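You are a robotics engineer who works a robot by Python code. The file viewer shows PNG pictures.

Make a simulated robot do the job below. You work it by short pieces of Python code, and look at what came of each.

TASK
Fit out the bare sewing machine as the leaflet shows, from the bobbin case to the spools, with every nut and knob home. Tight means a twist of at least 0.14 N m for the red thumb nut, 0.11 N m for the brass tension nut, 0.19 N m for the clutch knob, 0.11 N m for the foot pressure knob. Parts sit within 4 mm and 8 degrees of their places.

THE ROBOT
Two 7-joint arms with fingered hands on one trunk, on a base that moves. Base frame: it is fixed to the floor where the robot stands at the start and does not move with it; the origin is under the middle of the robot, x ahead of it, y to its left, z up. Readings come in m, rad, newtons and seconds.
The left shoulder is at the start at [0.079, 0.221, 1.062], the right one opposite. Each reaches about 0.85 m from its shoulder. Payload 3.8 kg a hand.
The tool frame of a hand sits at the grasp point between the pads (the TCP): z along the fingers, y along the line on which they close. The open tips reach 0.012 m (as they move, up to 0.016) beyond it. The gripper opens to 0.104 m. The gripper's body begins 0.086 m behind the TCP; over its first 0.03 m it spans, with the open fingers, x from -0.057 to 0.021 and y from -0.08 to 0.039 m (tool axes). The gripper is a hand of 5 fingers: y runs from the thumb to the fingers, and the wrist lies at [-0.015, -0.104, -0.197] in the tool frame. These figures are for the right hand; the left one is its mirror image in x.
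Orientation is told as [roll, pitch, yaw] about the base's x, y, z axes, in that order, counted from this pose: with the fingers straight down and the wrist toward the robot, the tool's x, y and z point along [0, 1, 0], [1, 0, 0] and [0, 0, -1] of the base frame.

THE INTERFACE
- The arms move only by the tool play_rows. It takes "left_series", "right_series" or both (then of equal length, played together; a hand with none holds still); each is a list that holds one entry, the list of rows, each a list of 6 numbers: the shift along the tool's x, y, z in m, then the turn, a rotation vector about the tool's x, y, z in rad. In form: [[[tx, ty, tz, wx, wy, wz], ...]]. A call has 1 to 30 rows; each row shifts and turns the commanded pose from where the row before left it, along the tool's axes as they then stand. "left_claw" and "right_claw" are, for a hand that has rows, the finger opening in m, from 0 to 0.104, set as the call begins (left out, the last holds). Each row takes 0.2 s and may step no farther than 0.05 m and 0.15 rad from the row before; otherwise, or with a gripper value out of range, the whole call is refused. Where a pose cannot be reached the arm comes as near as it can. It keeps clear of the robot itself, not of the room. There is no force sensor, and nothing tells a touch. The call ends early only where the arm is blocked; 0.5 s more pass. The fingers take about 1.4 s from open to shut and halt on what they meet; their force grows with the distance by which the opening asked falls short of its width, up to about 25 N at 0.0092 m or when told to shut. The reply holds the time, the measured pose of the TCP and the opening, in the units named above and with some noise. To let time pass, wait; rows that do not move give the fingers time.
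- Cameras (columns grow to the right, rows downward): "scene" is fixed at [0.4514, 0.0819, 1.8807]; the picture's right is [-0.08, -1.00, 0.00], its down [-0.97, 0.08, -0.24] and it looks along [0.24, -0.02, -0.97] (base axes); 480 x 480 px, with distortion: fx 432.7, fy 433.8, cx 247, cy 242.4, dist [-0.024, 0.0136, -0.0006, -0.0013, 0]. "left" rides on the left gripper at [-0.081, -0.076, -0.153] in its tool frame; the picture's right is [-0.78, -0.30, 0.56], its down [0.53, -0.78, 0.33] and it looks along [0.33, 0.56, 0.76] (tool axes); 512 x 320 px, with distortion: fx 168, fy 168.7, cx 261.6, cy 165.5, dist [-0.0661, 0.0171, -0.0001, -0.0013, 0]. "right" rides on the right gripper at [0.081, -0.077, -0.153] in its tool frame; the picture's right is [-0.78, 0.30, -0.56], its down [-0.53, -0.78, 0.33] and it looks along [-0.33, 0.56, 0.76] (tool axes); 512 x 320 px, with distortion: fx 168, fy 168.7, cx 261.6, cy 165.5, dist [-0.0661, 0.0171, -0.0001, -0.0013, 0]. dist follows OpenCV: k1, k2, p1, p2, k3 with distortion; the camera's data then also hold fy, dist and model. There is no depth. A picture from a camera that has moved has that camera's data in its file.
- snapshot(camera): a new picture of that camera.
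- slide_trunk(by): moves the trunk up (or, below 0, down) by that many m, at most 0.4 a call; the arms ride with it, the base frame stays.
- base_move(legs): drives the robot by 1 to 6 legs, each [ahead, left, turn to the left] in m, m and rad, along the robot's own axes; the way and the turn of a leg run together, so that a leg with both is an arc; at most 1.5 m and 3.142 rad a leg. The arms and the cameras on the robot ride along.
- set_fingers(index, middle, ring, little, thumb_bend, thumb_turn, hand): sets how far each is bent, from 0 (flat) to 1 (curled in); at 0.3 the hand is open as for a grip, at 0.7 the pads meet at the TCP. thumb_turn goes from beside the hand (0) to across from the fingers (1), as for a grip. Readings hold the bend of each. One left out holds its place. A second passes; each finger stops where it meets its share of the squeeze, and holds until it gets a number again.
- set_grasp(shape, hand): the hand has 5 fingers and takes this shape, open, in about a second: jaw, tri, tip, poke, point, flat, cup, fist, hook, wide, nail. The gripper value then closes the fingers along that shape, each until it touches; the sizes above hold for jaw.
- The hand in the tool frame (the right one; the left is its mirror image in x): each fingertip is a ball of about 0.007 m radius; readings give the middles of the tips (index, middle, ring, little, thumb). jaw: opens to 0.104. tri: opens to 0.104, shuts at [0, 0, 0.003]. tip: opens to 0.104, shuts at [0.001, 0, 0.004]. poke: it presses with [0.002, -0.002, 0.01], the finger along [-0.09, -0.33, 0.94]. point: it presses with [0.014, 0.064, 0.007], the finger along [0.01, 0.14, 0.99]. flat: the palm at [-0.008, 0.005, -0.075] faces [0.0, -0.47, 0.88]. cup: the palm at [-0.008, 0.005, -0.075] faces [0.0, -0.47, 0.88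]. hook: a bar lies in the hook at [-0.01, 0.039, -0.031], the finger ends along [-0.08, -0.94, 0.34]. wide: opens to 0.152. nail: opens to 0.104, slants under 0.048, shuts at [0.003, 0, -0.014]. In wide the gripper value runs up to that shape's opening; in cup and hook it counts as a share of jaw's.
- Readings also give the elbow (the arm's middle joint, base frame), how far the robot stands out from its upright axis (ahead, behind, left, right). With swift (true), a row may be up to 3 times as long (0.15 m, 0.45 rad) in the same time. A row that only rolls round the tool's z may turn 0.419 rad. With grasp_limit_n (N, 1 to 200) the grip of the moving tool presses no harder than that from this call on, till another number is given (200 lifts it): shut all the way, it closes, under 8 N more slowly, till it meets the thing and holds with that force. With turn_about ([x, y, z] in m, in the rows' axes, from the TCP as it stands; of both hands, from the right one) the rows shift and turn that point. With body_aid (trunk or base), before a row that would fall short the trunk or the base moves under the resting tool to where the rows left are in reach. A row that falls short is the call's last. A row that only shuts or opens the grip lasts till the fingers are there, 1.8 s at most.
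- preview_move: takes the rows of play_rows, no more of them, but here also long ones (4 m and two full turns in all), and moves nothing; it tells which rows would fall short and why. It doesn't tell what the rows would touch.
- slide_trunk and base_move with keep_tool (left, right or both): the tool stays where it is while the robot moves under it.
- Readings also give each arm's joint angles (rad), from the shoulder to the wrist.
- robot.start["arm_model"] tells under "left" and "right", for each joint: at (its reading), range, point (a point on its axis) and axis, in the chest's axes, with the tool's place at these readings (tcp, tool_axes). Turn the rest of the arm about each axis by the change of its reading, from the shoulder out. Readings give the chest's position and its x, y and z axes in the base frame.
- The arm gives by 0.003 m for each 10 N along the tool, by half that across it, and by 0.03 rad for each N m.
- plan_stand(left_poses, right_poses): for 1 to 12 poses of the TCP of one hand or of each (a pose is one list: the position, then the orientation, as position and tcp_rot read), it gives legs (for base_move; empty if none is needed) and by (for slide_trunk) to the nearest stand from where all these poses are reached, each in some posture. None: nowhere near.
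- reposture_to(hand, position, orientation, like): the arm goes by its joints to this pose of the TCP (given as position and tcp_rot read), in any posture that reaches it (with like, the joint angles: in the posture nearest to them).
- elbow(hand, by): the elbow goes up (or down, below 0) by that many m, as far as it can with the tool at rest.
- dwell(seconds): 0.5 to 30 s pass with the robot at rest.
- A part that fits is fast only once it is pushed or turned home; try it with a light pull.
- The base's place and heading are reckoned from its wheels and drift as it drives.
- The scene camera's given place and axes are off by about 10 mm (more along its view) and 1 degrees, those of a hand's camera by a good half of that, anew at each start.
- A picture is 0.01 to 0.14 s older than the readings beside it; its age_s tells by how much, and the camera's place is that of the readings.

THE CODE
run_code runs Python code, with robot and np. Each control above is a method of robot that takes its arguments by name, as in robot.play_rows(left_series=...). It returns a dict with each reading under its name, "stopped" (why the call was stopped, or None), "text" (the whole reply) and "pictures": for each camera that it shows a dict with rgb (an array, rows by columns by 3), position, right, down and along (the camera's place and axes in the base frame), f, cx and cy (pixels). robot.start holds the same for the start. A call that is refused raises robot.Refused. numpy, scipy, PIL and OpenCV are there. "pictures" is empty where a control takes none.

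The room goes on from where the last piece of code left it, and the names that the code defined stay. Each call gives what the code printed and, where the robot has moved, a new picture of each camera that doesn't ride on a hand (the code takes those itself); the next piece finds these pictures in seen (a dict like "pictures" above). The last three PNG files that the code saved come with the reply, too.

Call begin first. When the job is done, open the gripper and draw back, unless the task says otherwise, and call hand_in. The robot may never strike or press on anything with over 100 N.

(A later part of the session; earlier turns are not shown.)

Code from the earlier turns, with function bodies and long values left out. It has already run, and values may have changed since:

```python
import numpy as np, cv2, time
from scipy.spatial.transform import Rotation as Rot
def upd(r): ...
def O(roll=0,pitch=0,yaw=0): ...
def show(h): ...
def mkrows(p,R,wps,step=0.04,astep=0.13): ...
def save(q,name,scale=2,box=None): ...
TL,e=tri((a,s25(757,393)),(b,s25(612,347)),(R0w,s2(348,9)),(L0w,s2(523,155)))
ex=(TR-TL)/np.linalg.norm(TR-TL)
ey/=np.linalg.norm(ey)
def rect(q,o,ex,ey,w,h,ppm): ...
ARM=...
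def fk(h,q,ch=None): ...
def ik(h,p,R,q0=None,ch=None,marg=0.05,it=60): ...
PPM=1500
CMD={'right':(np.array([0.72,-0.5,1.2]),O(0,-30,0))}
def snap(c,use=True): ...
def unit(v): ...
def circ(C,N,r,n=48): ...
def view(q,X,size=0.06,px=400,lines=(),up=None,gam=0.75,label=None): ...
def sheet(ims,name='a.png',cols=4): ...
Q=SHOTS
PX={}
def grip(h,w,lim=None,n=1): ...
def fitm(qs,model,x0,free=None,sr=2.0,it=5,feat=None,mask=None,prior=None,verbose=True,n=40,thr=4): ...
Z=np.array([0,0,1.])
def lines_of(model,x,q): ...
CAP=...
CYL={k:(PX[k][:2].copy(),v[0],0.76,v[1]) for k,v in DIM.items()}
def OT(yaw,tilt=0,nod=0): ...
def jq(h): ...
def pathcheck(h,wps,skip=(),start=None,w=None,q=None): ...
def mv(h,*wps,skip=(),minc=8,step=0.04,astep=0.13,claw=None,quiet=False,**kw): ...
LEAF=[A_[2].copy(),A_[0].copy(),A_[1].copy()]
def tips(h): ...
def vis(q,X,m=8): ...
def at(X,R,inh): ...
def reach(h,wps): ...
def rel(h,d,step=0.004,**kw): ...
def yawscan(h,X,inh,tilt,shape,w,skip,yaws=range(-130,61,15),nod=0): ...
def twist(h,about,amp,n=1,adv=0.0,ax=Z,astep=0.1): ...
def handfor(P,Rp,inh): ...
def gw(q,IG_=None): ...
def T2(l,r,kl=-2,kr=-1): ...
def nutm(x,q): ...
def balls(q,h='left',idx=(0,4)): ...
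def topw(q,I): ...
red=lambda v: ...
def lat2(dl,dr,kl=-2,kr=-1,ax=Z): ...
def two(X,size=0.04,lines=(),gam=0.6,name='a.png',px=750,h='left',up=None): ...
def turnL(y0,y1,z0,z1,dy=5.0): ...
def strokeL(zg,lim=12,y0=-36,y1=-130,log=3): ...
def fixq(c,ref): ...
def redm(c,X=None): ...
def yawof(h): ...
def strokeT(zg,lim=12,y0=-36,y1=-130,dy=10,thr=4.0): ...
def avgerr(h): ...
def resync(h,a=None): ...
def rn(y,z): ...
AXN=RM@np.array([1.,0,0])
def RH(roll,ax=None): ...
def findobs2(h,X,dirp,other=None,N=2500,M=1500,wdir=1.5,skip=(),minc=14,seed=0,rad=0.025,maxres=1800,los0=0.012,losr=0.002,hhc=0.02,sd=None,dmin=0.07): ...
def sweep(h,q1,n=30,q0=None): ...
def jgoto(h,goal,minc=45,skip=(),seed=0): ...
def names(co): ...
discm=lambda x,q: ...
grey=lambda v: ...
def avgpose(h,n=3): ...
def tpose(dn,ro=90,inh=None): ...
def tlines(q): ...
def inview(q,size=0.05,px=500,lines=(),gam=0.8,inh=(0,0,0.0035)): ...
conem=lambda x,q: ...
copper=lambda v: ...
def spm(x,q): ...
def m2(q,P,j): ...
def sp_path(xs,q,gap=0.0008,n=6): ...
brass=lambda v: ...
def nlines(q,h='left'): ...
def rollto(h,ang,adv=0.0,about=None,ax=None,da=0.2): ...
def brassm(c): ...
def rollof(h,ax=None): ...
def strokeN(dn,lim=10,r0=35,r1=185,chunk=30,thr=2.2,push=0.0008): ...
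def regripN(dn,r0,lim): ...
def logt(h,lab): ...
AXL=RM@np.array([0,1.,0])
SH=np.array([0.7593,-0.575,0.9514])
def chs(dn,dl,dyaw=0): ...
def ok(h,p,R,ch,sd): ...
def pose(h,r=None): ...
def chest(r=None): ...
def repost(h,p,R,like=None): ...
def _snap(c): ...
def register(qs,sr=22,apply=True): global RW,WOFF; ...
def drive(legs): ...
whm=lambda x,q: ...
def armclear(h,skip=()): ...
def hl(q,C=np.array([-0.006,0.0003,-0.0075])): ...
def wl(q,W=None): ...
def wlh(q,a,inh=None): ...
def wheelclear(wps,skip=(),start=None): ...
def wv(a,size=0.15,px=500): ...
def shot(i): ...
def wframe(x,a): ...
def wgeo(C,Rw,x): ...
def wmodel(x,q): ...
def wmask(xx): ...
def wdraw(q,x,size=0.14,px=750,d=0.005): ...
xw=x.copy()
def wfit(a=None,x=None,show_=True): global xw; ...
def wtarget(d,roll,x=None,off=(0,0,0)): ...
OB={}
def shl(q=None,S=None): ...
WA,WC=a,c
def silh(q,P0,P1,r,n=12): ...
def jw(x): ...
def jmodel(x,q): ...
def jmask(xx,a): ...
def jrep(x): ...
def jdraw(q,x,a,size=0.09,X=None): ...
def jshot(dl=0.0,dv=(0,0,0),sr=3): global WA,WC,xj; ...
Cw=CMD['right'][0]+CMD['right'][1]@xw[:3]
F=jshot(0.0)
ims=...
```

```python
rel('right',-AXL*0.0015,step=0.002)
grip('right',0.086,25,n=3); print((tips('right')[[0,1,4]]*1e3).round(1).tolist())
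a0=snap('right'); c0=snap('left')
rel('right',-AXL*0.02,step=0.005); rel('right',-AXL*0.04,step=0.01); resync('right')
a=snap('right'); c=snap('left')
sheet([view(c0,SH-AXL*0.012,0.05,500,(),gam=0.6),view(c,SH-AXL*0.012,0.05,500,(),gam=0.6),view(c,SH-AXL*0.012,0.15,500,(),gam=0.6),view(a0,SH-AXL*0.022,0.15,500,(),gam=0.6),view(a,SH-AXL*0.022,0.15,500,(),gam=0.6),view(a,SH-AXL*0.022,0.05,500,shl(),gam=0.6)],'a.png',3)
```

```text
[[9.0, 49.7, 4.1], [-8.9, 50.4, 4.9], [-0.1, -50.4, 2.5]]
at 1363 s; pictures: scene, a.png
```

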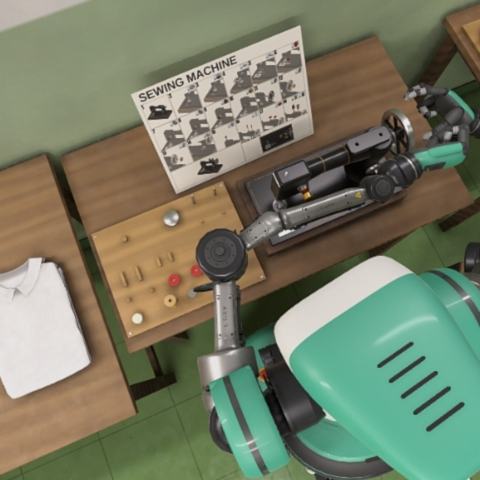

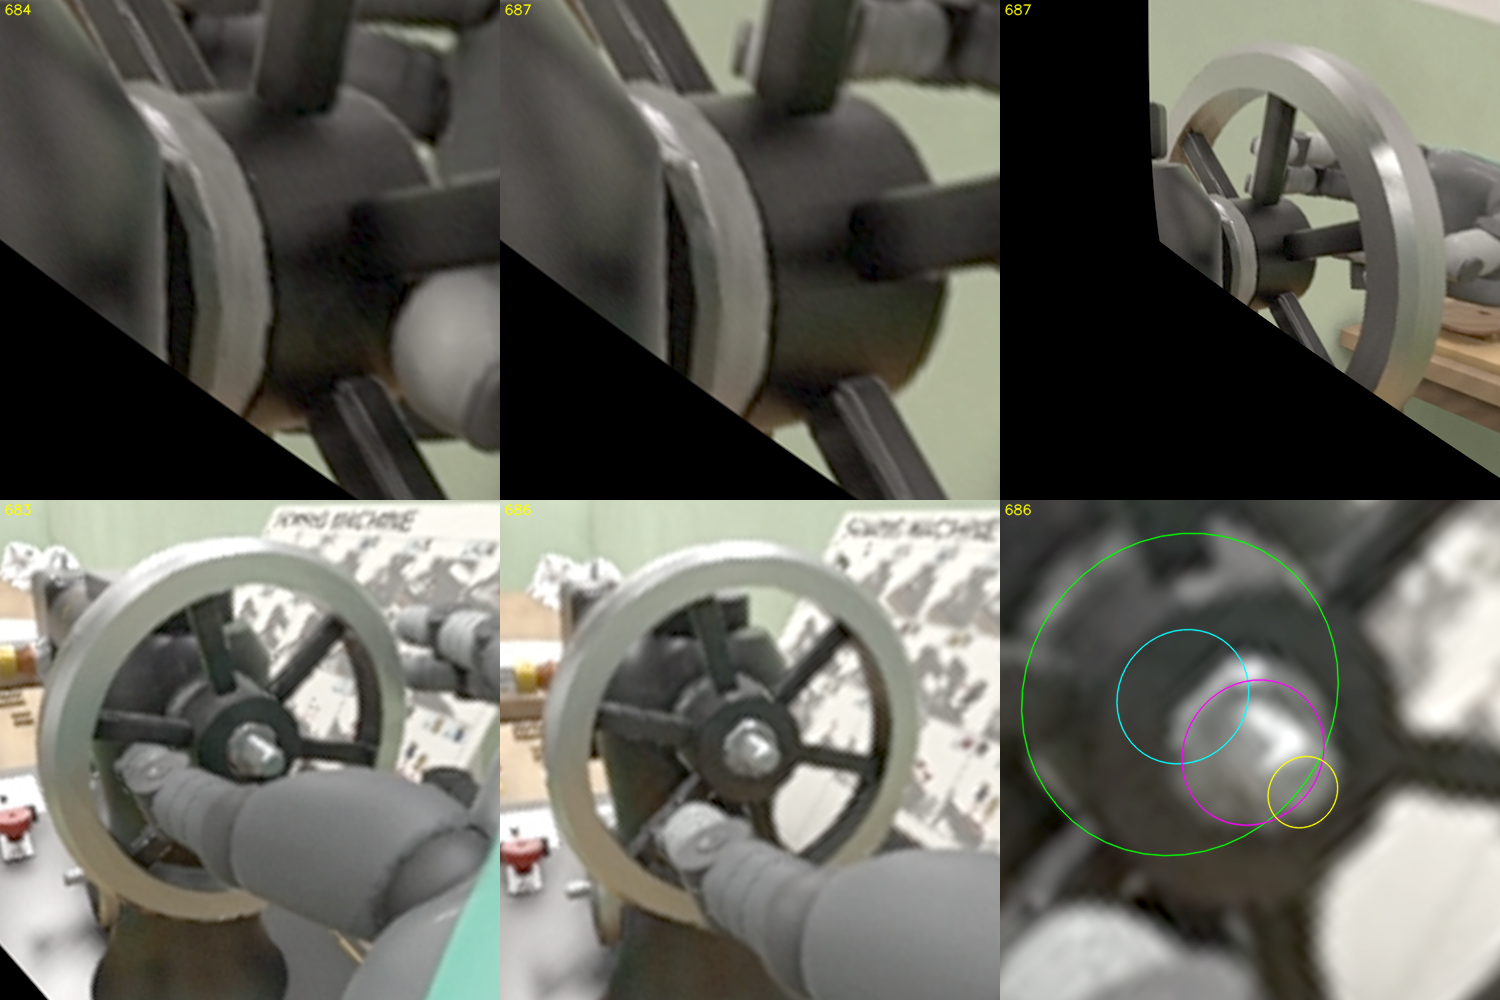

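```python
CAP['wheelM']=(list(SH-AXL*0.006),list(SH-AXL*0.023),0.0595)
OBW=OB[0][1]
LP=(np.array([0.80,0.13,1.08]),O(0,-45,-25),ik('left',np.array([0.80,0.13,1.08]),O(0,-45,-25),np.array([0.58,2.31,-0.22,2.34,2.34,0.18,-0.11]),chest())[0])
jgoto('left',LP); print(resync('left'),Q[-1]['nm']); show('left'); print(armclear('left'))
print(PX['washer'],PX['clutch'],CYL['washer'],CYL['clutch'])
print(type(LEAF),getattr(LEAF,'shape',None),PPM)
save(LEAF,'a.png') if hasattr(LEAF,'shape') else None
```

```text
via [ 0.647 -0.654  1.17 ] [0.782 0.111 1.08 ] (100.7, 'hstud', 'cam', 0.29) 184.5
mv left (79.3, 'pillar', 'cam') (123.7, 'thumb', 'thumb')
mv left (222.0, 'side', 'arm') (749.1, 'thumb', 'index')
(array([ 0.1,  0.6, -0.6]), array([0.0034, 0.0019, 0.0017])) 134
left p [0.8007 0.1304 1.0797] rpy [ -0.2 -45.1 -25.1] w 0.0001 q [ 1.54  1.9  -1.1   2.09  2.41 -0.35 -0.66] t 1370.2
([(220.9, 'side'), (324.7, 'cream')], array([0.289, 0.277, 1.095]))
[ 0.6863 -0.0924  0.7864] [ 0.8413 -0.0241  0.7888] (array([ 0.6863, -0.0924]), 0.016, 0.76, 0.788) (array([ 0.8413, -0.0241]), 0.02, 0.76, 0.79)
<class 'list'> None 1500
at 1370 s; pictures: scene
```

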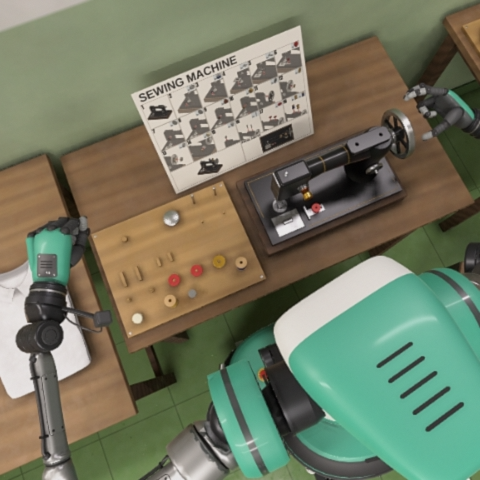

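```python
print(len(LEAF),type(LEAF[0]))
def res_at(q,X):
    v=np.array(X)-q['position']; D=np.linalg.norm(v); return 168/D/((v@q['along'])/D)**1.2
def bestq(X,n=3,lo=0,hi=10**9,zmin=-1,zmax=1):
    L=[q for q in Q if q['cam']!='scene' and lo<=q['id']<=hi and vis(q,X,15) and zmin<unit(q['position']-X)[2]<zmax]
    L.sort(key=lambda q:-res_at(q,X)); out=[]
    for q in L:
        if all(np.linalg.norm(q['position']-o['position'])>0.04 for o in out): out.append(q)
        if len(out)==n: break
    return out
ims=[]
for k in ('washer','clutch'):
    for q in bestq(PX[k],4): ims.append(view(q,PX[k]-Z*0.004,0.06,375,(),gam=0.8,label='%.2f'%unit(q['position']-PX[k])[2]))
sheet(ims,'a.png',4)
Xl=TL+ex*0.2+ey*0.15
qs=bestq(Xl,4); print([(q['id'],round(res_at(q,Xl))) for q in qs])
sheet([rect(q,TL+ey*0.1,ex,ey,0.425,0.2,3500) for q in qs[:2]],'b.png',1)
```

```text
3 <class 'numpy.ndarray'>
[(25, 831), (180, 822), (61, 810), (471, 791)]
at 1370 s; pictures: a.png, b.png
```

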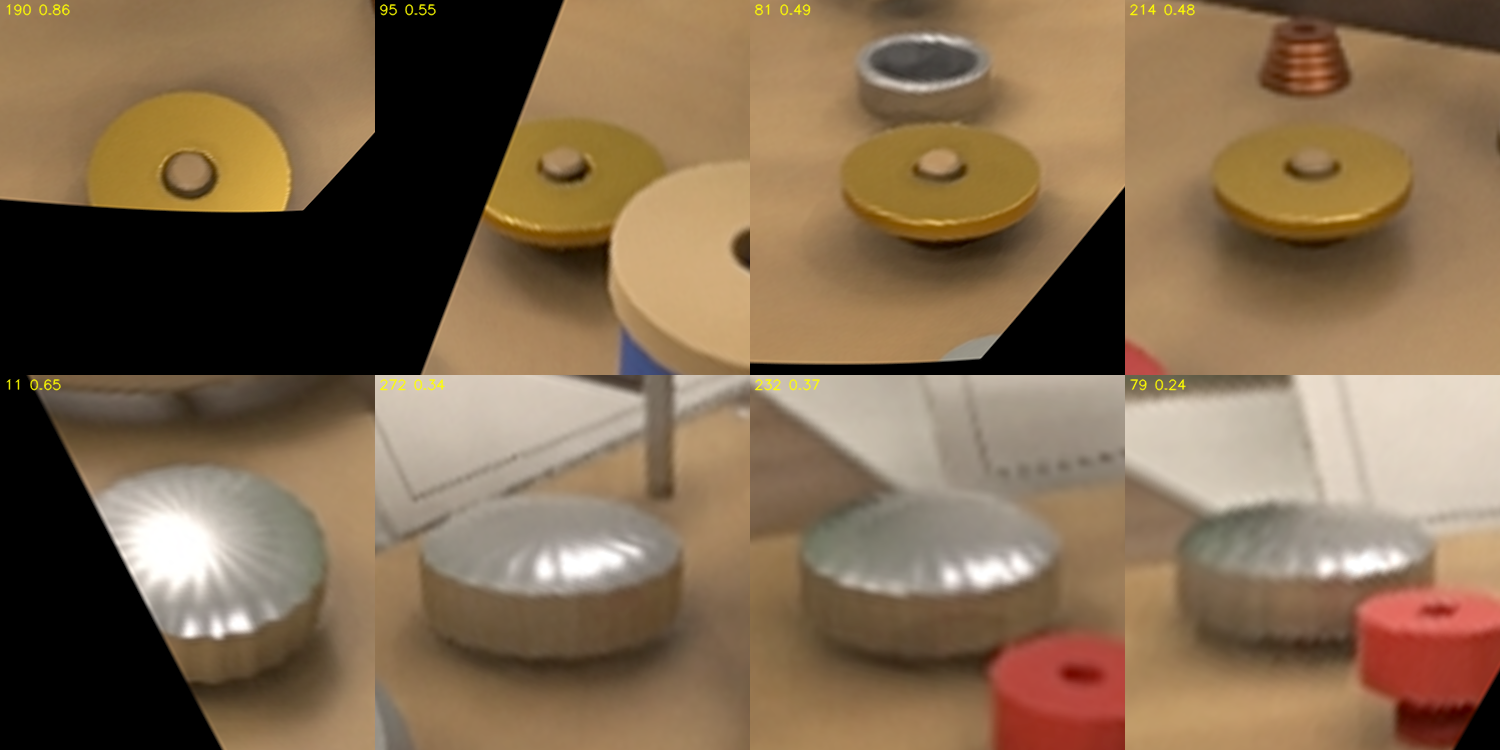

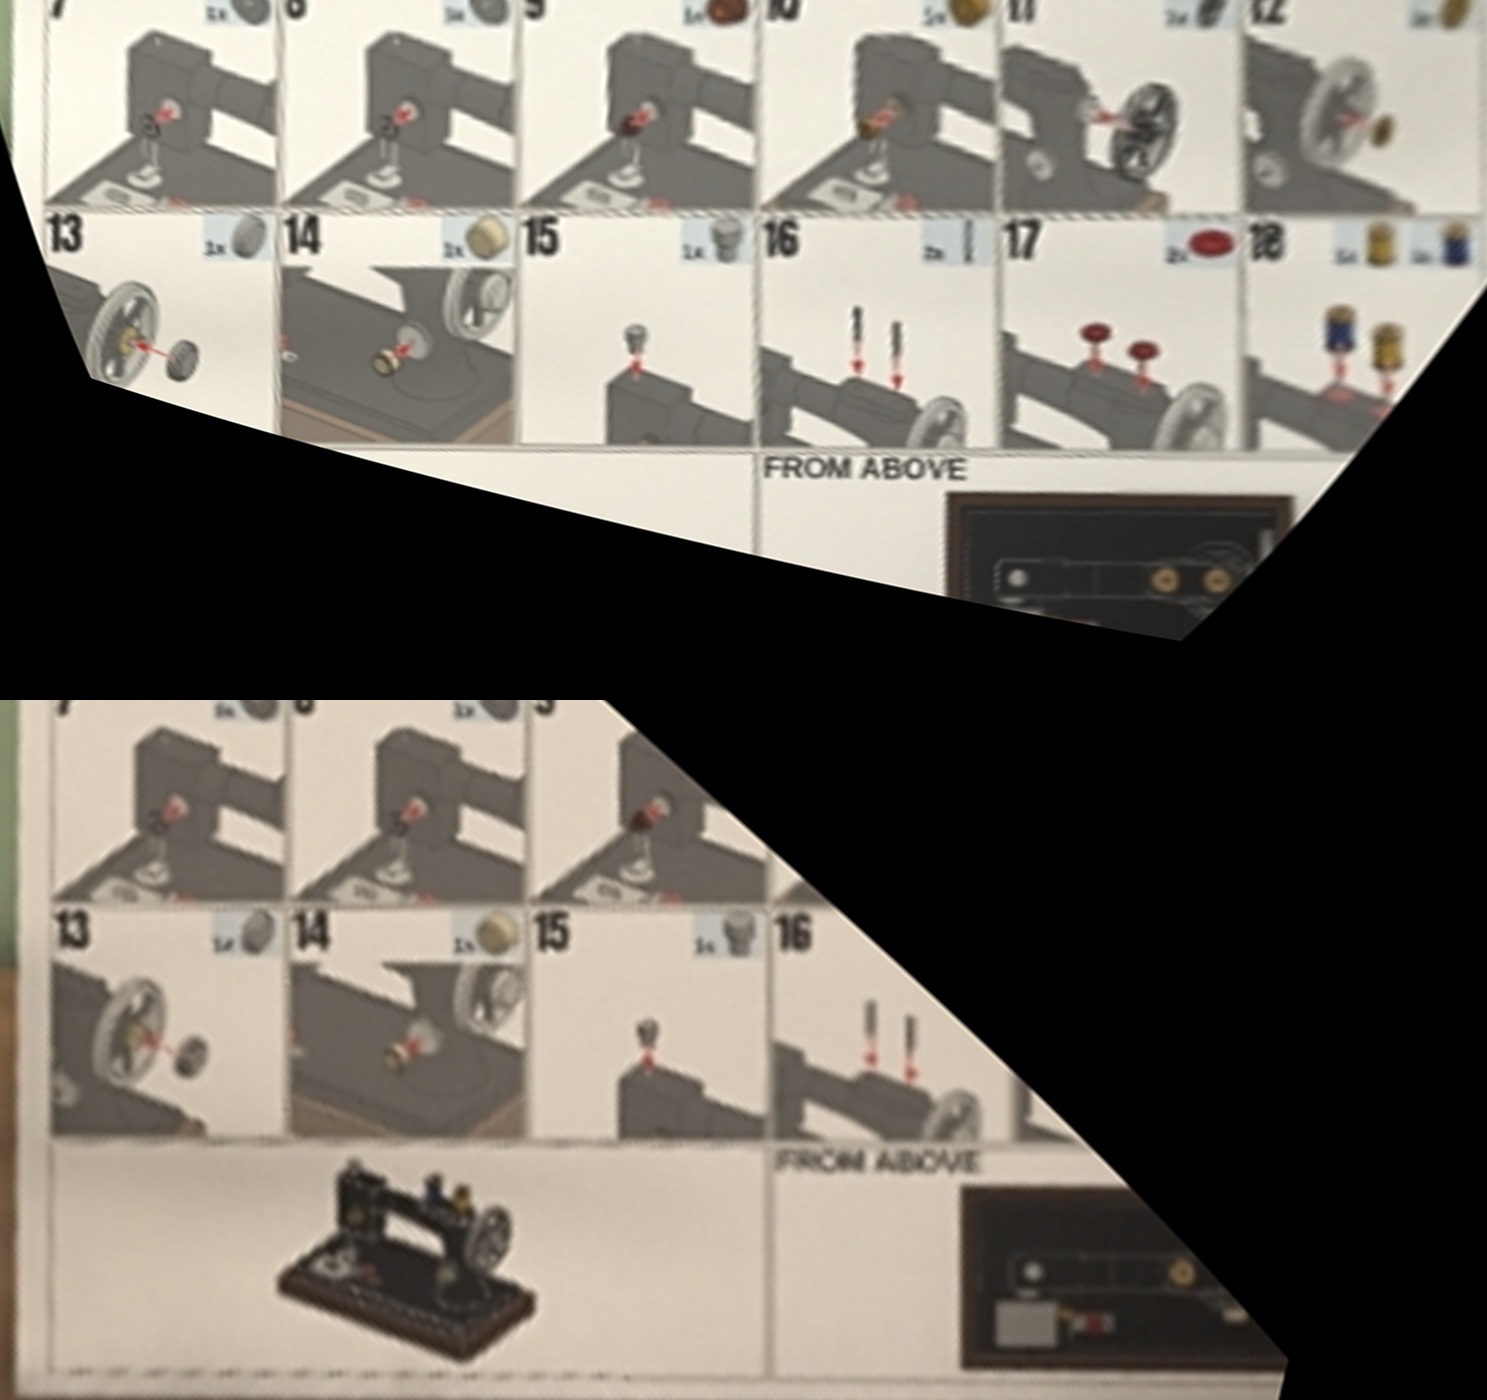

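```python
qs=[q for q in bestq(PX['washer'],10) if q['nm']>15 and q['id'] not in (95,)]; print([(q['id'],q['nm']) for q in qs])
xwa=fitm(qs,discm,np.r_[PX['washer']-Z*0.001,0.016,0.0035],sr=3,it=6)
qc=[q for q in bestq(PX['clutch'],12) if q['nm']>15]; print([(q['id'],q['nm']) for q in qc])
sheet([view(q,xwa[:3],0.05,375,lines_of(discm,xwa,q)) for q in qs[:8]],'a.png',4)
sheet([view(q,PX['clutch']-Z*0.006,0.06,375,[circ(PX['clutch']-Z*0.003,Z,0.021),circ(PX['clutch']*[1,1,0]+Z*0.774,Z,0.021)]) for q in qc[:8]],'b.png',4)
yawscan('right',xwa[:3]-Z*xwa[4]/2,np.array([0,0.0004,0.0036]),0,'tri',0.044,('washer',),yaws=range(-45,136,15))
```

```text
[(190, 127), (81, 114), (214, 32), (231, 62), (82, 107), (219, 32), (194, 94), (186, 22)]
fit [ 0.6868 -0.0927  0.7862  0.0161  0.0039] n 377 med px 0.31
[(11, 21), (272, 53), (79, 60), (210, 29), (430, 86), (180, 53), (80, 91), (190, 127), (33, 94)]
-45 [(8.0, 'blue', 'little'), (21.4, 'felt1', 'thumb')] ik 0.0013 [ 1.84 -0.25 -1.81  1.51  1.25 -1.86  2.52]
-30 [(7.9, 'blue', 'little'), (29.9, 'felt1', 'thumb')] ik 0.0602 [ 0.45 -0.25 -1.    1.81 -0.66 -1.86  1.22]
-15 [(9.9, 'blue', 'little'), (37.9, 'felt1', 'thumb')] ik 0.0290 [ 0.52 -0.25 -1.01  1.83 -0.55 -1.86  1.03]
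0 [(17.0, 'blue', 'little'), (37.0, 'felt1', 'index')] ik 0.0000 [ 1.32  0.03 -1.45  1.86  0.45 -1.85  1.57]
15 [(14.9, 'blue', 'thumb'), (29.1, 'felt1', 'index')] ik 0.0000 [ 0.96  0.03 -1.19  1.93  0.15 -1.79  1.03]
30 [(4.7, 'blue', 'thumb'), (21.0, 'felt1', 'index')] ik 0.0000 [ 0.96  0.11 -1.16  1.97  0.29 -1.64  0.8 ]
45 [(-3.5, 'blue', 'thumb'), (11.6, 'felt1', 'index')] ik 0.0000 [ 0.97  0.17 -1.12  1.98  0.46 -1.51  0.56]
60 [(-6.0, 'blue', 'thumb'), (3.5, 'felt1', 'index')] ik 0.0000 [ 0.99  0.2  -1.08  1.94  0.65 -1.41  0.28]
75 [(-0.7, 'blue', 'thumb'), (-0.0, 'felt1', 'index')] ik 0.0000 [ 1.02  0.21 -1.05  1.88  0.86 -1.36 -0.02]
90 [(2.1, 'felt1', 'mid'), (8.5, 'blue', 'thumb')] ik 0.0000 [ 1.02  0.17 -0.99  1.78  1.03 -1.4  -0.35]
105 [(0.0, 'felt1', 'mid'), (11.1, 'tnut', 'arm')] ik 0.0000 [ 1.04  0.11 -0.95  1.66  1.17 -1.49 -0.65]
120 [(4.1, 'felt1', 'mid'), (5.0, 'head', 'arm')] ik 0.0001 [ 1.07  0.03 -0.93  1.52  1.26 -1.61 -0.92]
135 [(5.2, 'head', 'arm'), (8.7, 'tnut', 'arm')] ik 0.0001 [ 1.11 -0.05 -0.91  1.38  1.32 -1.74 -1.18]
at 1370 s; pictures: a.png, b.png
```

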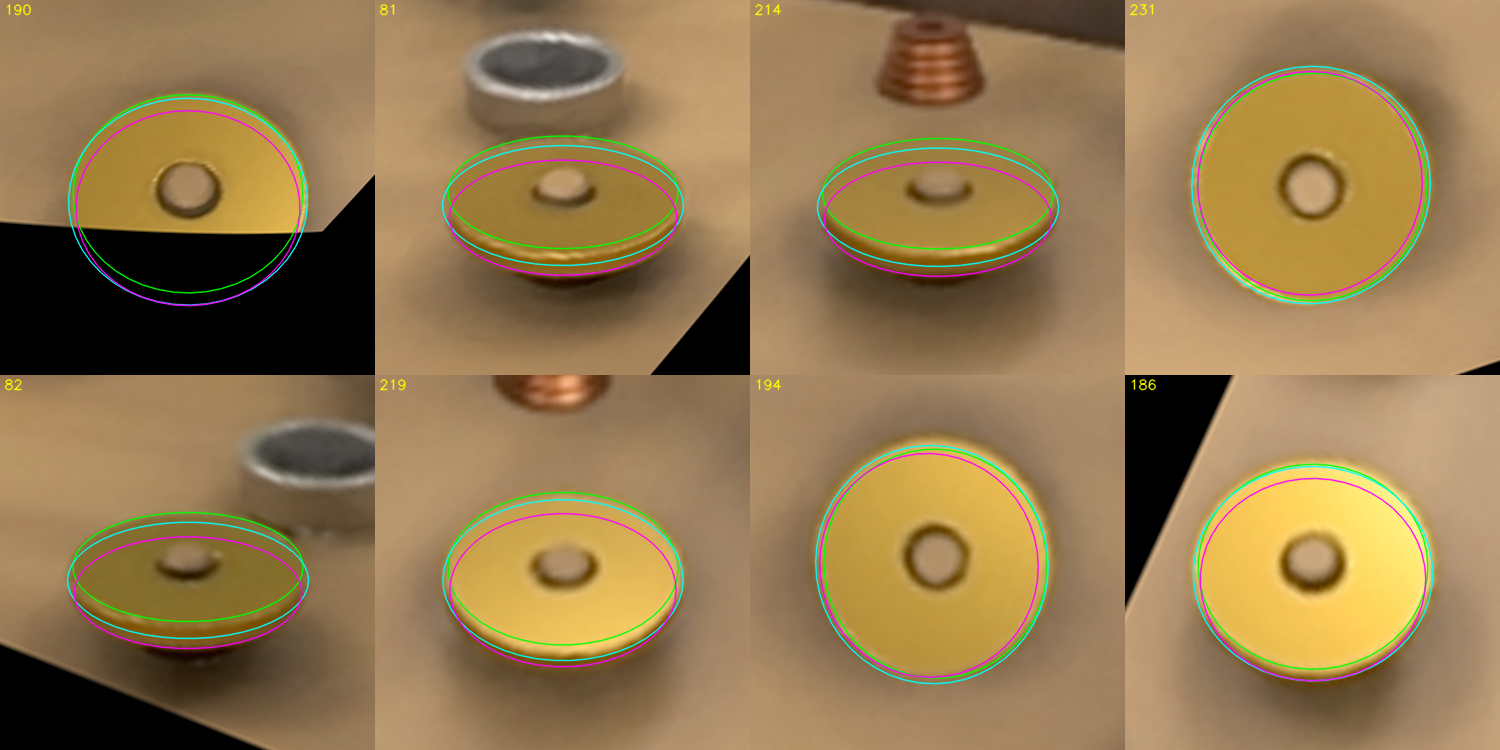

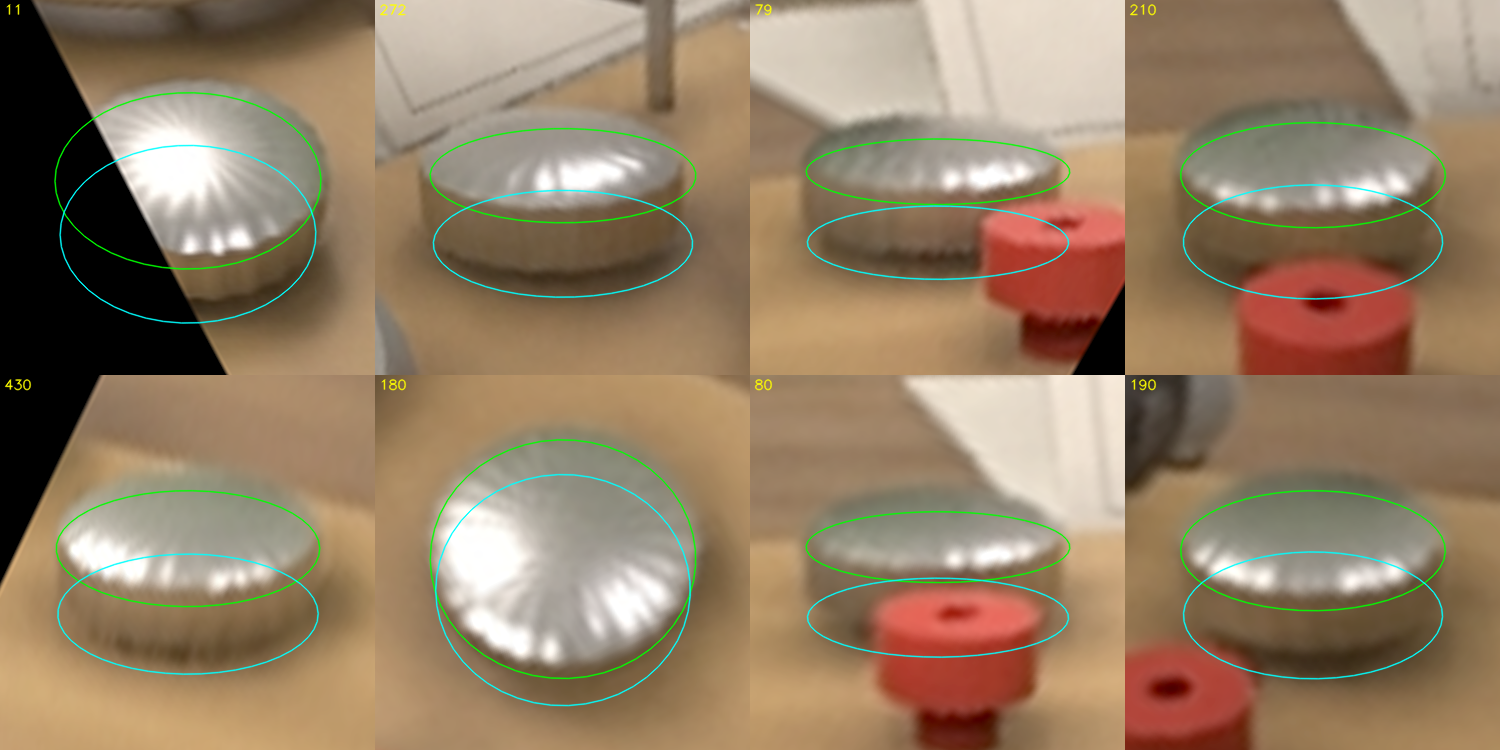

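```python
INH=np.array([0,0.0004,0.0036]); Rg=OT(15); pg=at(xwa[:3]-Z*xwa[4]/2,Rg,INH)
grip('right',0.044,6,n=1)
p0,Ra=CMD['right']
wps=[(p0+[-0.02,-0.02,0.16],Ra),((0.70,-0.40,1.12),RH(90,AXL)),((0.69,-0.15,1.02),Rot.from_rotvec([np.radians(40),0,0]).as_matrix()@OT(10)),(pg+Z*0.06,Rg)]
print(pathcheck('right',wps),reach('right',wps))
rows=mkrows(*CMD['right'],wps,0.05,0.15); print(len(rows)); print(robot.preview_move(right_series=[rows[:30]])['text'][:500])
```

```text
((32.1, 'blue', 'thumb'), (150.9, 'cam', 'cam'), 0.1033) True
21
every row is in reach
right fingertips at the last pose, as now bent (base frame): [[0.697, 0.163, 0.844], [0.707, 0.149, 0.844], [0.686, 0.115, 0.904], [0.692, 0.106, 0.91], [0.653, 0.123, 0.845]]
at 1373 s; pictures: scene
```

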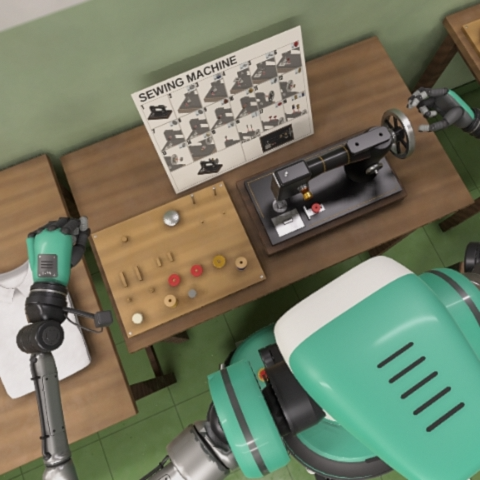

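```python
for w in wps:
    mv('right',w,minc=20); show('right'); print(armclear('right'))
print(resync('right'),Q[-1]['nm'])
a,c=two(xwa[:3],0.08,lambda q:lines_of(discm,xwa,q),h='right')
```

```text
mv right (34.5, 'shaft2', 'thumb') (757.7, 'index', 'thumb')
right p [ 0.7586 -0.673   1.1194] rpy [ 91.5 -14.9  -0.4] w 0.0436 q [ 0.5   1.02  0.49  1.35  2.44 -1.38  0.29] t 1374.1
([(165.5, 'table'), (213.9, 'wheelM')], array([ 0.412, -0.707,  0.934]))
mv right (52.7, 'wheelM', 'palm') (495.4, 'thumb', 'cam')
right p [ 0.7007 -0.4013  1.1187] rpy [90.  -0.2 -0.6] w 0.0436 q [-0.02  1.03  0.64  2.39  2.05 -0.7   1.04] t 1376.1
([(127.4, 'wheelM'), (151.3, 'pillar')], array([ 0.338, -0.708,  0.924]))
mv right (49.2, 'head', 'little') (256.6, 'index', 'thumb')
right p [ 0.6891 -0.1517  1.0192] rpy [39.9 -6.8  7.8] w 0.0436 q [-0.38  2.5   1.04  2.36  1.1  -0.56  2.24] t 1378.1
([(183.1, 'head'), (191.1, 'hstud')], array([ 0.508, -0.605,  1.256]))
Traceback (most recent call last):
  File "code261", line 2, in <module>
    mv('right',w,minc=20); show('right'); print(armclear('right'))
    ~~^^^^^^^^^^^^^^^^^^^
  File "code37", line 28, in mv
    if not t.startswith('every row'): raise RuntimeError(t[:600])
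                                      ^^^^^^^^^^^^^^^^^^^^^^^^^^^
RuntimeError: right hand would fall short: row 2, 3, 4, 5 (row 2: joint 2 at its end (1 is at the shoulder); short by 0.017 m and 0.07 rad; another posture of the arm reaches the last pose; with body_aid the robot looks for a place from which the rows are in reach)
right fingertips at the last pose, as now bent (base frame): [[0.698, 0.163, 0.844], [0.707, 0.149, 0.844], [0.687, 0.116, 0.904], [0.692, 0.106, 0.91], [0.654, 0.124, 0.845]]
at 1378 s; pictures: scene
```

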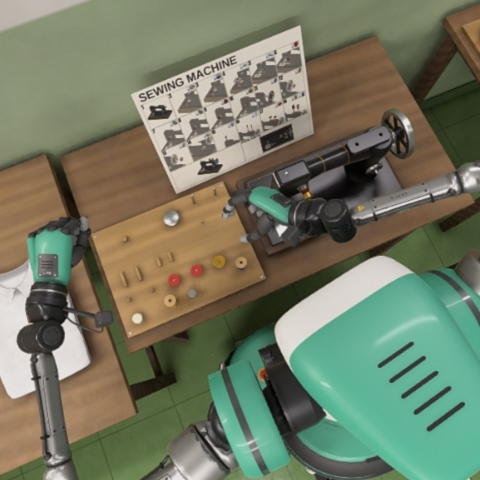

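```python
qg,e=ik('right',pg+Z*0.06,Rg,np.array([0.96,0.03,-1.19,1.93,0.15,-1.79,1.03]),chest(),marg=0.1); print(qg,e,ARM['right'] if False else '')
for yaw in (15,20,25):
  for dz in (0,0.06,0.12):
    q_,e=ik('right',pg+Z*dz,OT(yaw),qg,chest(),marg=0.1); print(yaw,dz,q_.round(2),round(e,4))
print([j['range'] for j in robot.start['arm_model']['right']['joints']] if 'joints' in robot.start['arm_model']['right'] else robot.start['arm_model']['right'].keys())
```

```text
[ 1.1046 -0.0075 -1.1453  1.9646  0.2875 -1.9071  1.0545] 2.315778637119609e-06 
15 0 [ 1.02  0.06 -1.23  1.94  0.22 -1.77  1.09] 0.0
15 0.06 [ 1.1  -0.01 -1.15  1.96  0.29 -1.91  1.05] 0.0
15 0.12 [ 1.54  0.06 -1.26  1.96  0.73 -1.86  1.33] 0.0
20 0 [ 1.03  0.09 -1.23  1.95  0.26 -1.72  1.02] 0.0001
20 0.06 [ 1.11  0.02 -1.14  1.98  0.33 -1.86  0.99] 0.0
20 0.12 [ 1.38  0.03 -1.15  1.97  0.61 -1.89  1.13] 0.0001
25 0 [ 1.03  0.11 -1.22  1.97  0.3  -1.67  0.95] 0.0001
25 0.06 [ 1.11  0.05 -1.12  1.99  0.37 -1.81  0.92] 0.0
25 0.12 [ 1.26 -0.   -1.06  1.99  0.51 -1.91  0.95] 0.0
dict_keys(['at', 'range', 'point', 'axis', 'slides', 'tcp', 'tool_axes'])
at 1378 s; pictures: none, as the robot has not moved
```

```python
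print(np.round(robot.start['arm_model']['right']['range'],2).tolist())
jgoto('right',(pg+Z*0.06,Rg,qg)); print(resync('right'),Q[-1]['nm']); show('right'); print(armclear('right'))
a,c=two(xwa[:3],0.08,lambda q:lines_of(discm,xwa,q),h='right')
```

```text
[[-1.15, 2.97], [-0.4, 2.57], [-2.57, 2.57], [0.03, 2.51], [-2.86, 2.86], [-2.01, 2.01], [-3.0, 3.0]]
Traceback (most recent call last):
  File "code263", line 2, in <module>
    jgoto('right',(pg+Z*0.06,Rg,qg)); print(resync('right'),Q[-1]['nm']); show('right'); print(armclear('right'))
    ~~~~~^^^^^^^^^^^^^^^^^^^^^^^^^^^
  File "code167", line 22, in jgoto
    if bestc is None: raise RuntimeError('no jpath')
                      ^^^^^^^^^^^^^^^^^^^^^^^^^^^^^^
RuntimeError: no jpath
at 1378 s; pictures: none, as the robot has not moved
```

```python
print(sweep('right',ik('right',pg+Z*0.12,OT(25),qg,chest(),marg=0.1)[0]))
r=upd(robot.elbow(hand='right',by=-0.14)); print(r.get('stopped')); show('right'); print(armclear('right'))
wps=[(pg+Z*0.06,Rg)]; print(pathcheck('right',wps),reach('right',wps))
```

```text
((-49.7, 'pillar', 'palm', 0.62), 140.1)
None
right p [ 0.6891 -0.1512  1.0188] rpy [39.6 -6.5  7.8] w 0.0436 q [-1.12  2.38  1.71  2.36  1.06 -1.03  1.89] t 1379.8
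([(120.7, 'wheelM'), (150.7, 'pillar')], array([ 0.579, -0.632,  1.112]))
((32.1, 'blue', 'thumb'), (150.9, 'cam', 'cam'), 0.1034) False
at 1380 s; pictures: scene
```

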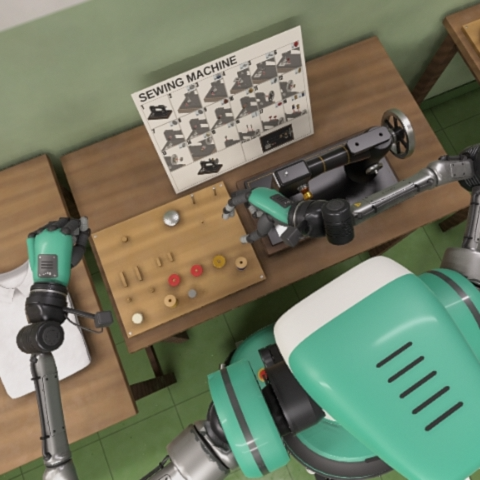

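```python
def reposture_search(h,goalq,cands,minc=60):
    out=[]
    for p,R in cands:
        qa,ea=ik(h,p,R,jq(h),chest(),marg=0.02); qb,eb=ik(h,p,R,goalq,chest(),marg=0.12)
        if ea>2e-3 or eb>1e-3: out.append((None,p,ea,eb)); continue
        w,wh=sweep(h,qb,20,qa); print(np.round(p,2),qa.round(1),qb.round(1),w,wh,fk(h,qb)[2][3].round(2)); out.append((qb,p,R,w,wh))
    return out
Rc_=CMD['right'][1]
res=reposture_search('right',np.array([1.3,1.2,-0.9,2.33,1.13,-0.4,2.1]),[(np.array(P),R) for P in ((0.69,-0.15,1.02),(0.72,-0.15,1.12),(0.76,-0.15,1.12),(0.76,-0.25,1.15)) for R in (Rc_,RH(80,AXL))])
```

```text
[ 0.69 -0.15  1.02] [-1.1  2.4  1.7  2.4  1.1 -1.   1.9] [ 1.7  0.7 -1.2  2.4  1.  -1.2  1.8] (7.7, 'top', 'little', 0.68) 256.6 [ 0.59 -0.62  1.05]
[ 0.72 -0.15  1.12] [-1.   2.5  1.8  2.1  1.4 -1.1  1.7] [ 2.   0.6 -1.1  2.1  1.3 -1.3  1.6] (88.0, 'wheelM', 'arm', 0.95) 239.7 [ 0.6  -0.6   1.11]
[ 0.76 -0.15  1.12] [-1.   2.5  1.8  2.   1.4 -1.   1.6] [ 1.9  0.6 -1.1  2.   1.3 -1.2  1.5] (82.3, 'wheelM', 'arm', 0.95) 236.1 [ 0.61 -0.59  1.11]
[ 0.76 -0.25  1.15] [-1.   2.2  1.9  2.   1.6 -1.1  1.3] [ 1.9  0.9 -1.   2.   1.5 -1.2  1.3] (114.2, 'wheelM', 'little', 0.63) 338.8 [ 0.56 -0.66  1.1 ]
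at 1380 s; pictures: none, as the robot has not moved
```

```python
P=np.array([0.73,-0.17,1.14]); mv('right',(P,Rc_))
qb,e=ik('right',P,Rc_,np.array([1.9,0.6,-1.1,2.1,1.3,-1.3,1.6]),chest(),marg=0.12); print(qb,e,sweep('right',qb))
r=repost('right',P,Rc_,qb); print(r.get('stopped')); show('right'); print(armclear('right'),resync('right'))
wps=[((0.69,-0.11,0.98),Rot.from_rotvec([np.radians(25),0,0]).as_matrix()@OT(15)),(pg+Z*0.05,Rg)]; print(pathcheck('right',wps),reach('right',wps))
```

```text
mv right (80.4, 'head', 'little') (251.4, 'index', 'thumb')
[ 1.9351  0.6471 -1.022   2.0623  1.3409 -1.2817  1.5431] 3.4167925796570014e-05 ((95.3, 'wheelM', 'arm', 0.97), 260.2)
Traceback (most recent call last):
  File "code266", line 3, in <module>
    r=repost('right',P,Rc_,qb); print(r.get('stopped')); show('right'); print(armclear('right'),resync('right'))
  File "code218", line 11, in repost
    return upd(robot.reposture_to(**a))
               ~~~~~~~~~~~~~~~~~~^^^^^
Refused: it found no way there; nothing moved
at 1381 s; pictures: scene
```

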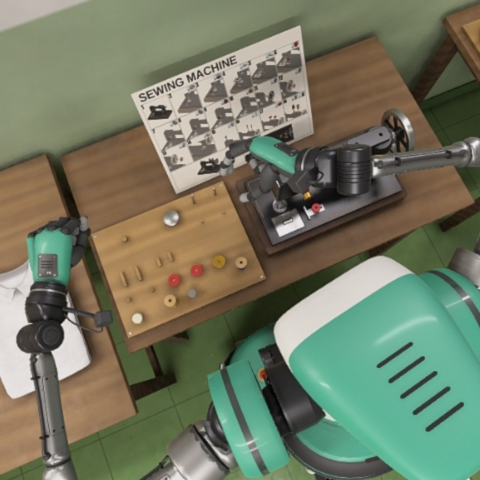

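```python
def dev(h,qa,qb):
    P=np.array([fk(h,qa+(qb-qa)*s)[0] for s in np.linspace(0,1,15)]); L=np.linspace(P[0],P[-1],15)
    return round(float(np.linalg.norm(P-L,axis=1).max()),3),round(float(min(P[0,2],P[-1,2])-P[:,2].min()),3)
show('right')
for P in ((0.73,-0.17,1.14),(0.73,-0.3,1.14),(0.73,-0.4,1.14),(0.73,-0.5,1.14)):
  for R in (Rc_,RH(80,AXL)):
    P=np.array(P); qa,ea=ik('right',P,R,jq('right'),chest(),marg=0.02); qb,eb=ik('right',P,R,np.array([1.3,1.2,-0.9,2.2,1.1,-0.4,2.0]),chest(),marg=0.12)
    print(P,R is Rc_,qa.round(1),round(ea,4),qb.round(1),round(eb,4),dev('right',qa,qb),sweep('right',qb,15,qa))
```

```text
right p [ 0.7299 -0.1702  1.1405] rpy [39.6 -6.5  7.8] w 0.0436 q [-0.78  2.38  1.67  2.07  1.55 -0.97  1.58] t 1381.1
[ 0.73 -0.17  1.14] True [-0.8  2.4  1.7  2.1  1.5 -1.   1.6] 0.0 [ 2.   0.7 -1.   2.1  1.4 -1.3  1.5] 0.0 (0.386, 0.0) ((100.8, 'wheelM', 'arm', 0.93), 260.2)
[ 0.73 -0.17  1.14] False [-1.1  2.1  1.6  2.4  0.2 -0.4  3. ] 0.0146 [ 1.3  0.8 -0.9  2.4  0.5 -0.6  2.3] 0.0 (0.286, 0.022) ((59.6, 'top', 'palm', 0.71), 268.1)
[ 0.73 -0.3   1.14] True [-0.8  2.   1.7  2.2  1.8 -1.   1.2] 0.0 [ 1.9  1.1 -0.9  2.2  1.6 -1.2  1.2] 0.0002 (0.177, 0.0) ((129.2, 'wheelM', 'little', 0.57), 388.6)
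[ 0.73 -0.3   1.14] False [-1.1  1.7  1.5  2.4  1.3  0.   1.8] 0.0002 [ 1.4  1.5 -1.   2.4  1.6 -0.   1.5] 0.0002 (0.041, 0.003) ((87.4, 'top', 'palm', 0.5), 397.0)
[ 0.73 -0.4   1.14] True [-0.9  1.7  1.8  2.1  2.  -1.1  0.9] 0.0 [ 1.7  1.4 -0.8  2.1  1.9 -1.2  0.9] 0.0 (0.068, 0.001) ((133.7, 'wheelM', 'little', 0.57), 488.0)
[ 0.73 -0.4   1.14] False [-0.5  1.4  1.   2.3  2.8 -0.4  0.2] 0.0001 [ 2.8  1.8 -2.3  2.3  2.7 -0.4  0.3] 0.0 (0.062, 0.014) ((86.9, 'top', 'palm', 0.0), 433.1)
[ 0.73 -0.5   1.14] True [-0.9  1.6  1.8  1.9  2.1 -1.2  0.6] 0.0 [ 1.6  1.6 -0.7  1.9  2.1 -1.2  0.6] 0.0 (0.003, 0.0) ((128.2, 'wheelM', 'little', 0.57), 587.5)
[ 0.73 -0.5   1.14] False [-0.5  1.3  1.   2.   2.8 -0.7  0.2] 0.0001 [ 2.8  1.9 -2.2  2.   2.7 -0.7  0.3] 0.0 (0.104, 0.001) ((70.6, 'wheelM', 'palm', 0.0), 486.2)
at 1381 s; pictures: none, as the robot has not moved
```

```python
def switch(h,like):
    P,R=CMD[h]; qb,e=ik(h,P,R,np.array(like,float),chest(),marg=0.1); d=dev(h,jq(h),qb); s=sweep(h,qb); print('switch',qb.round(2),round(e,4),d,s)
    assert e<1e-3 and s[0][0]>40 and s[1]>40
    r=repost(h,P,R,qb); print(r.get('stopped')); show(h); print(armclear(h),resync(h))
mv('right',((0.73,-0.48,1.14),Rc_)); show('right')
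switch('right',[1.6,1.55,-0.7,1.9,2.1,-1.2,0.6])
wps=[((0.72,-0.2,1.12),Rc_),((0.69,-0.11,0.98),Rot.from_rotvec([np.radians(25),0,0]).as_matrix()@OT(15)),(pg+Z*0.05,Rg)]; print(pathcheck('right',wps),reach('right',wps))
```

```text
mv right (133.3, 'wheelM', 'little') (274.7, 'index', 'thumb')
right p [ 0.7293 -0.4815  1.1398] rpy [39.8 -6.8  7.7] w 0.0436 q [-0.77  1.59  1.66  1.98  2.12 -1.18  0.61] t 1383.2
switch [ 1.61  1.53 -0.7   1.97  2.09 -1.21  0.63] 0.0 (0.01, 0.001) ((129.7, 'wheelM', 'little', 0.55), 567.6)
None
right p [ 0.7299 -0.4793  1.1409] rpy [39.5 -6.6  7.8] w 0.0436 q [-0.75  1.6   1.66  1.97  2.12 -1.19  0.61] t 1387.5
([(239.7, 'wheelM'), (267.7, 'top')], array([ 0.383, -0.738,  1.08 ])) (array([-0.2,  0.4, -0. ]), array([-0.0012,  0.0021, -0.0025]))
((25.3, 'blue', 'thumb'), (153.0, 'cam', 'cam'), 0.1033) False
at 1388 s; pictures: scene
```

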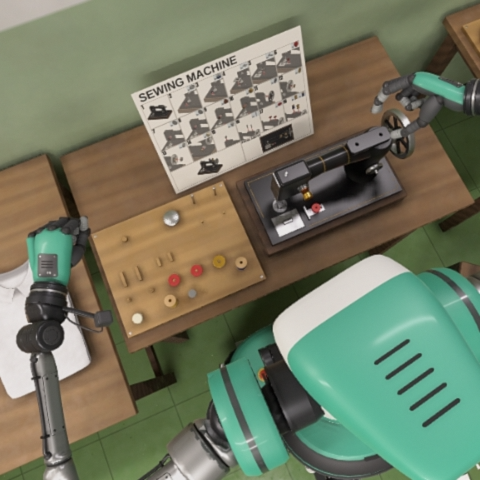

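```python
P=np.array([0.73,-0.25,1.14]); qb,e=ik('right',P,Rc_,np.array([1.5,1.0,-0.8,2.2,1.3,-1.0,1.5]),chest(),marg=0.12); print(qb,e,dev('right',jq('right'),qb),sweep('right',qb))
r=repost('right',P,Rc_,qb); CMD['right']=(P,Rc_); print(r.get('stopped'),r['text'][:200]); show('right'); print(armclear('right'),resync('right'))
wps=[((0.72,-0.18,1.10),Rc_),((0.69,-0.11,0.98),Rot.from_rotvec([np.radians(25),0,0]).as_matrix()@OT(15)),(pg+Z*0.05,Rg)]; print(pathcheck('right',wps),reach('right',wps))
```

```text
[ 1.781   0.8495 -0.8028  2.1403  1.4662 -1.3332  1.3721] 7.165529432279022e-07 (0.141, 0.031) ((80.1, 'wheelM', 'little', 0.48), 339.1)
None time_s: 1393.6
left_position: [0.7085, 0.3878, 1.0784]
left_tcp_rot: [-0.001, -0.785, -0.095]
left_grip_width: 0.0001
left_shape: fist
left_bend: [1.0, 1.0, 1.0, 1.0, 0.86, 0.85]
left_fingertips: [[-0
right p [ 0.7299 -0.2497  1.1392] rpy [39.8 -6.2  7.9] w 0.0436 q [-1.18  2.23  2.18  2.12  1.56 -1.24  1.38] t 1393.6
([(138.7, 'wheelM'), (174.9, 'pillar')], array([ 0.551, -0.665,  1.089])) (array([-0.6,  0.1,  0.5]), array([-0.0025, -0.0031, -0.0047]))
((25.3, 'blue', 'thumb'), (153.0, 'cam', 'cam'), 0.1275) False
at 1394 s; pictures: scene
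```

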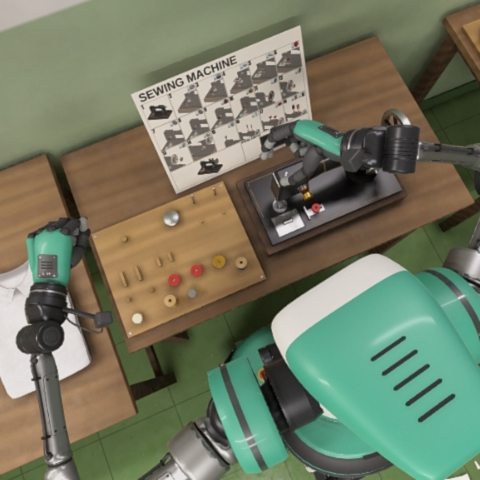

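```python
mv('right',((0.73,-0.52,1.14),Rc_)); show('right'); print(armclear('right'))
r=upd(robot.elbow(hand='right',by=-0.12)); print(r.get('stopped')); show('right'); print(armclear('right'))
```

```text
mv right (127.4, 'wheelM', 'little') (353.1, 'index', 'thumb')
right p [ 0.7304 -0.5218  1.1417] rpy [39.6 -6.7  7.7] w 0.0436 q [-0.88  1.56  1.8   1.88  2.16 -1.25  0.5 ] t 1395.4
([(248.1, 'wheelM'), (280.9, 'top')], array([ 0.375, -0.741,  1.072]))
None
right p [ 0.7333 -0.52    1.1389] rpy [39.4 -6.4  7.6] w 0.0436 q [ 1.05  1.09  0.17  1.88  1.76 -1.66  0.67] t 1398.7
([(181.6, 'table'), (190.0, 'wheelM')], array([ 0.466, -0.71 ,  0.987]))
at 1399 s; pictures: scene
```

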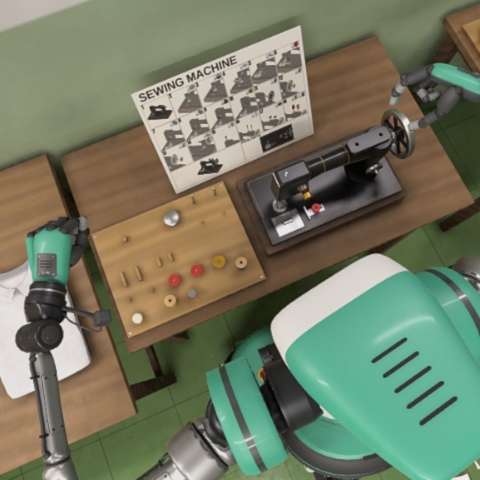

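```python
wps=[((0.73,-0.36,1.13),Rc_),((0.72,-0.18,1.09),Rc_),((0.69,-0.11,0.98),Rot.from_rotvec([np.radians(25),0,0]).as_matrix()@OT(15)),(pg+Z*0.05,Rg)]; print(pathcheck('right',wps),reach('right',wps))
for w in wps:
    mv('right',w,minc=20); show('right'); print(armclear('right'))
print(resync('right'),Q[-1]['nm'])
a,c=two(xwa[:3],0.08,lambda q:lines_of(discm,xwa,q),h='right')
```

```text
((23.5, 'wheelM', 'arm'), (153.0, 'cam', 'cam'), 0.0) True
mv right (127.3, 'wheelM', 'little') (447.4, 'index', 'thumb')
right p [ 0.7301 -0.362   1.131 ] rpy [39.5 -6.6  7.7] w 0.0436 q [ 1.32  0.93 -0.25  2.15  1.55 -1.52  1.08] t 1400.2
([(131.6, 'wheelM'), (170.6, 'pillar')], array([ 0.528, -0.679,  0.997]))
mv right (33.0, 'wheelM', 'arm') (268.8, 'index', 'thumb')
right p [ 0.7215 -0.1794  1.0887] rpy [39.5 -6.6  7.7] w 0.0436 q [ 1.53  0.53 -0.73  2.21  1.09 -1.51  1.48] t 1401.7
([(32.4, 'wheelM'), (57.4, 'pillar')], array([ 0.609, -0.581,  1.004]))
mv right (24.9, 'wheelM', 'arm') (201.9, 'cam', 'cam')
right p [ 0.6914 -0.1096  0.9784] rpy [24.2 -6.1 13.3] w 0.0436 q [ 1.54  0.34 -1.08  2.2   0.83 -1.58  1.5 ] t 1403.0
([(29.1, 'pillar'), (30.5, 'wheelM')], array([ 0.63 , -0.521,  0.992]))
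OFF [ 0.0025 -0.001  -0.004 ] [-0.0004 -0.0063 -0.0031]
time_s: 1404.4
left_position: [0.7107, 0.389, 1.0804]
left_tcp_rot: [-0.001, -0.785, -0.095]
left_grip_width: 0.0001
left_shape: fist
left_bend: [1.0, 1.0, 1.0, 1.0, 0.86, 0.85]
left_fingertips: [[-0.0044, -0.0043, -0.0564], [0.0099, -0.0074, -0.0577], [0.025, -0.0085, -0.0616], [0.0359, -0.0101, -0
mv right (25.3, 'blue', 'thumb') (153.0, 'cam', 'cam')
right p [ 0.6889 -0.0938  0.8339] rpy [-0.1 -0.3 14.8] w 0.0436 q [ 1.55  0.13 -1.45  1.97  0.69 -1.7   1.44] t 1404.4
([(37.3, 'arm'), (39.2, 'top')], array([ 0.638, -0.456,  0.979]))
(array([ 2.4, -2.1, -2.3]), array([0.0004, 0.0045, 0.0035])) 110
nm 110 134 vp-cmd [-0.  -0.  -0.1] w 0.0436 [  8.7  29.6   4.7  -0.6 -30.2   2.9]
at 1404 s; pictures: scene, a.png
```

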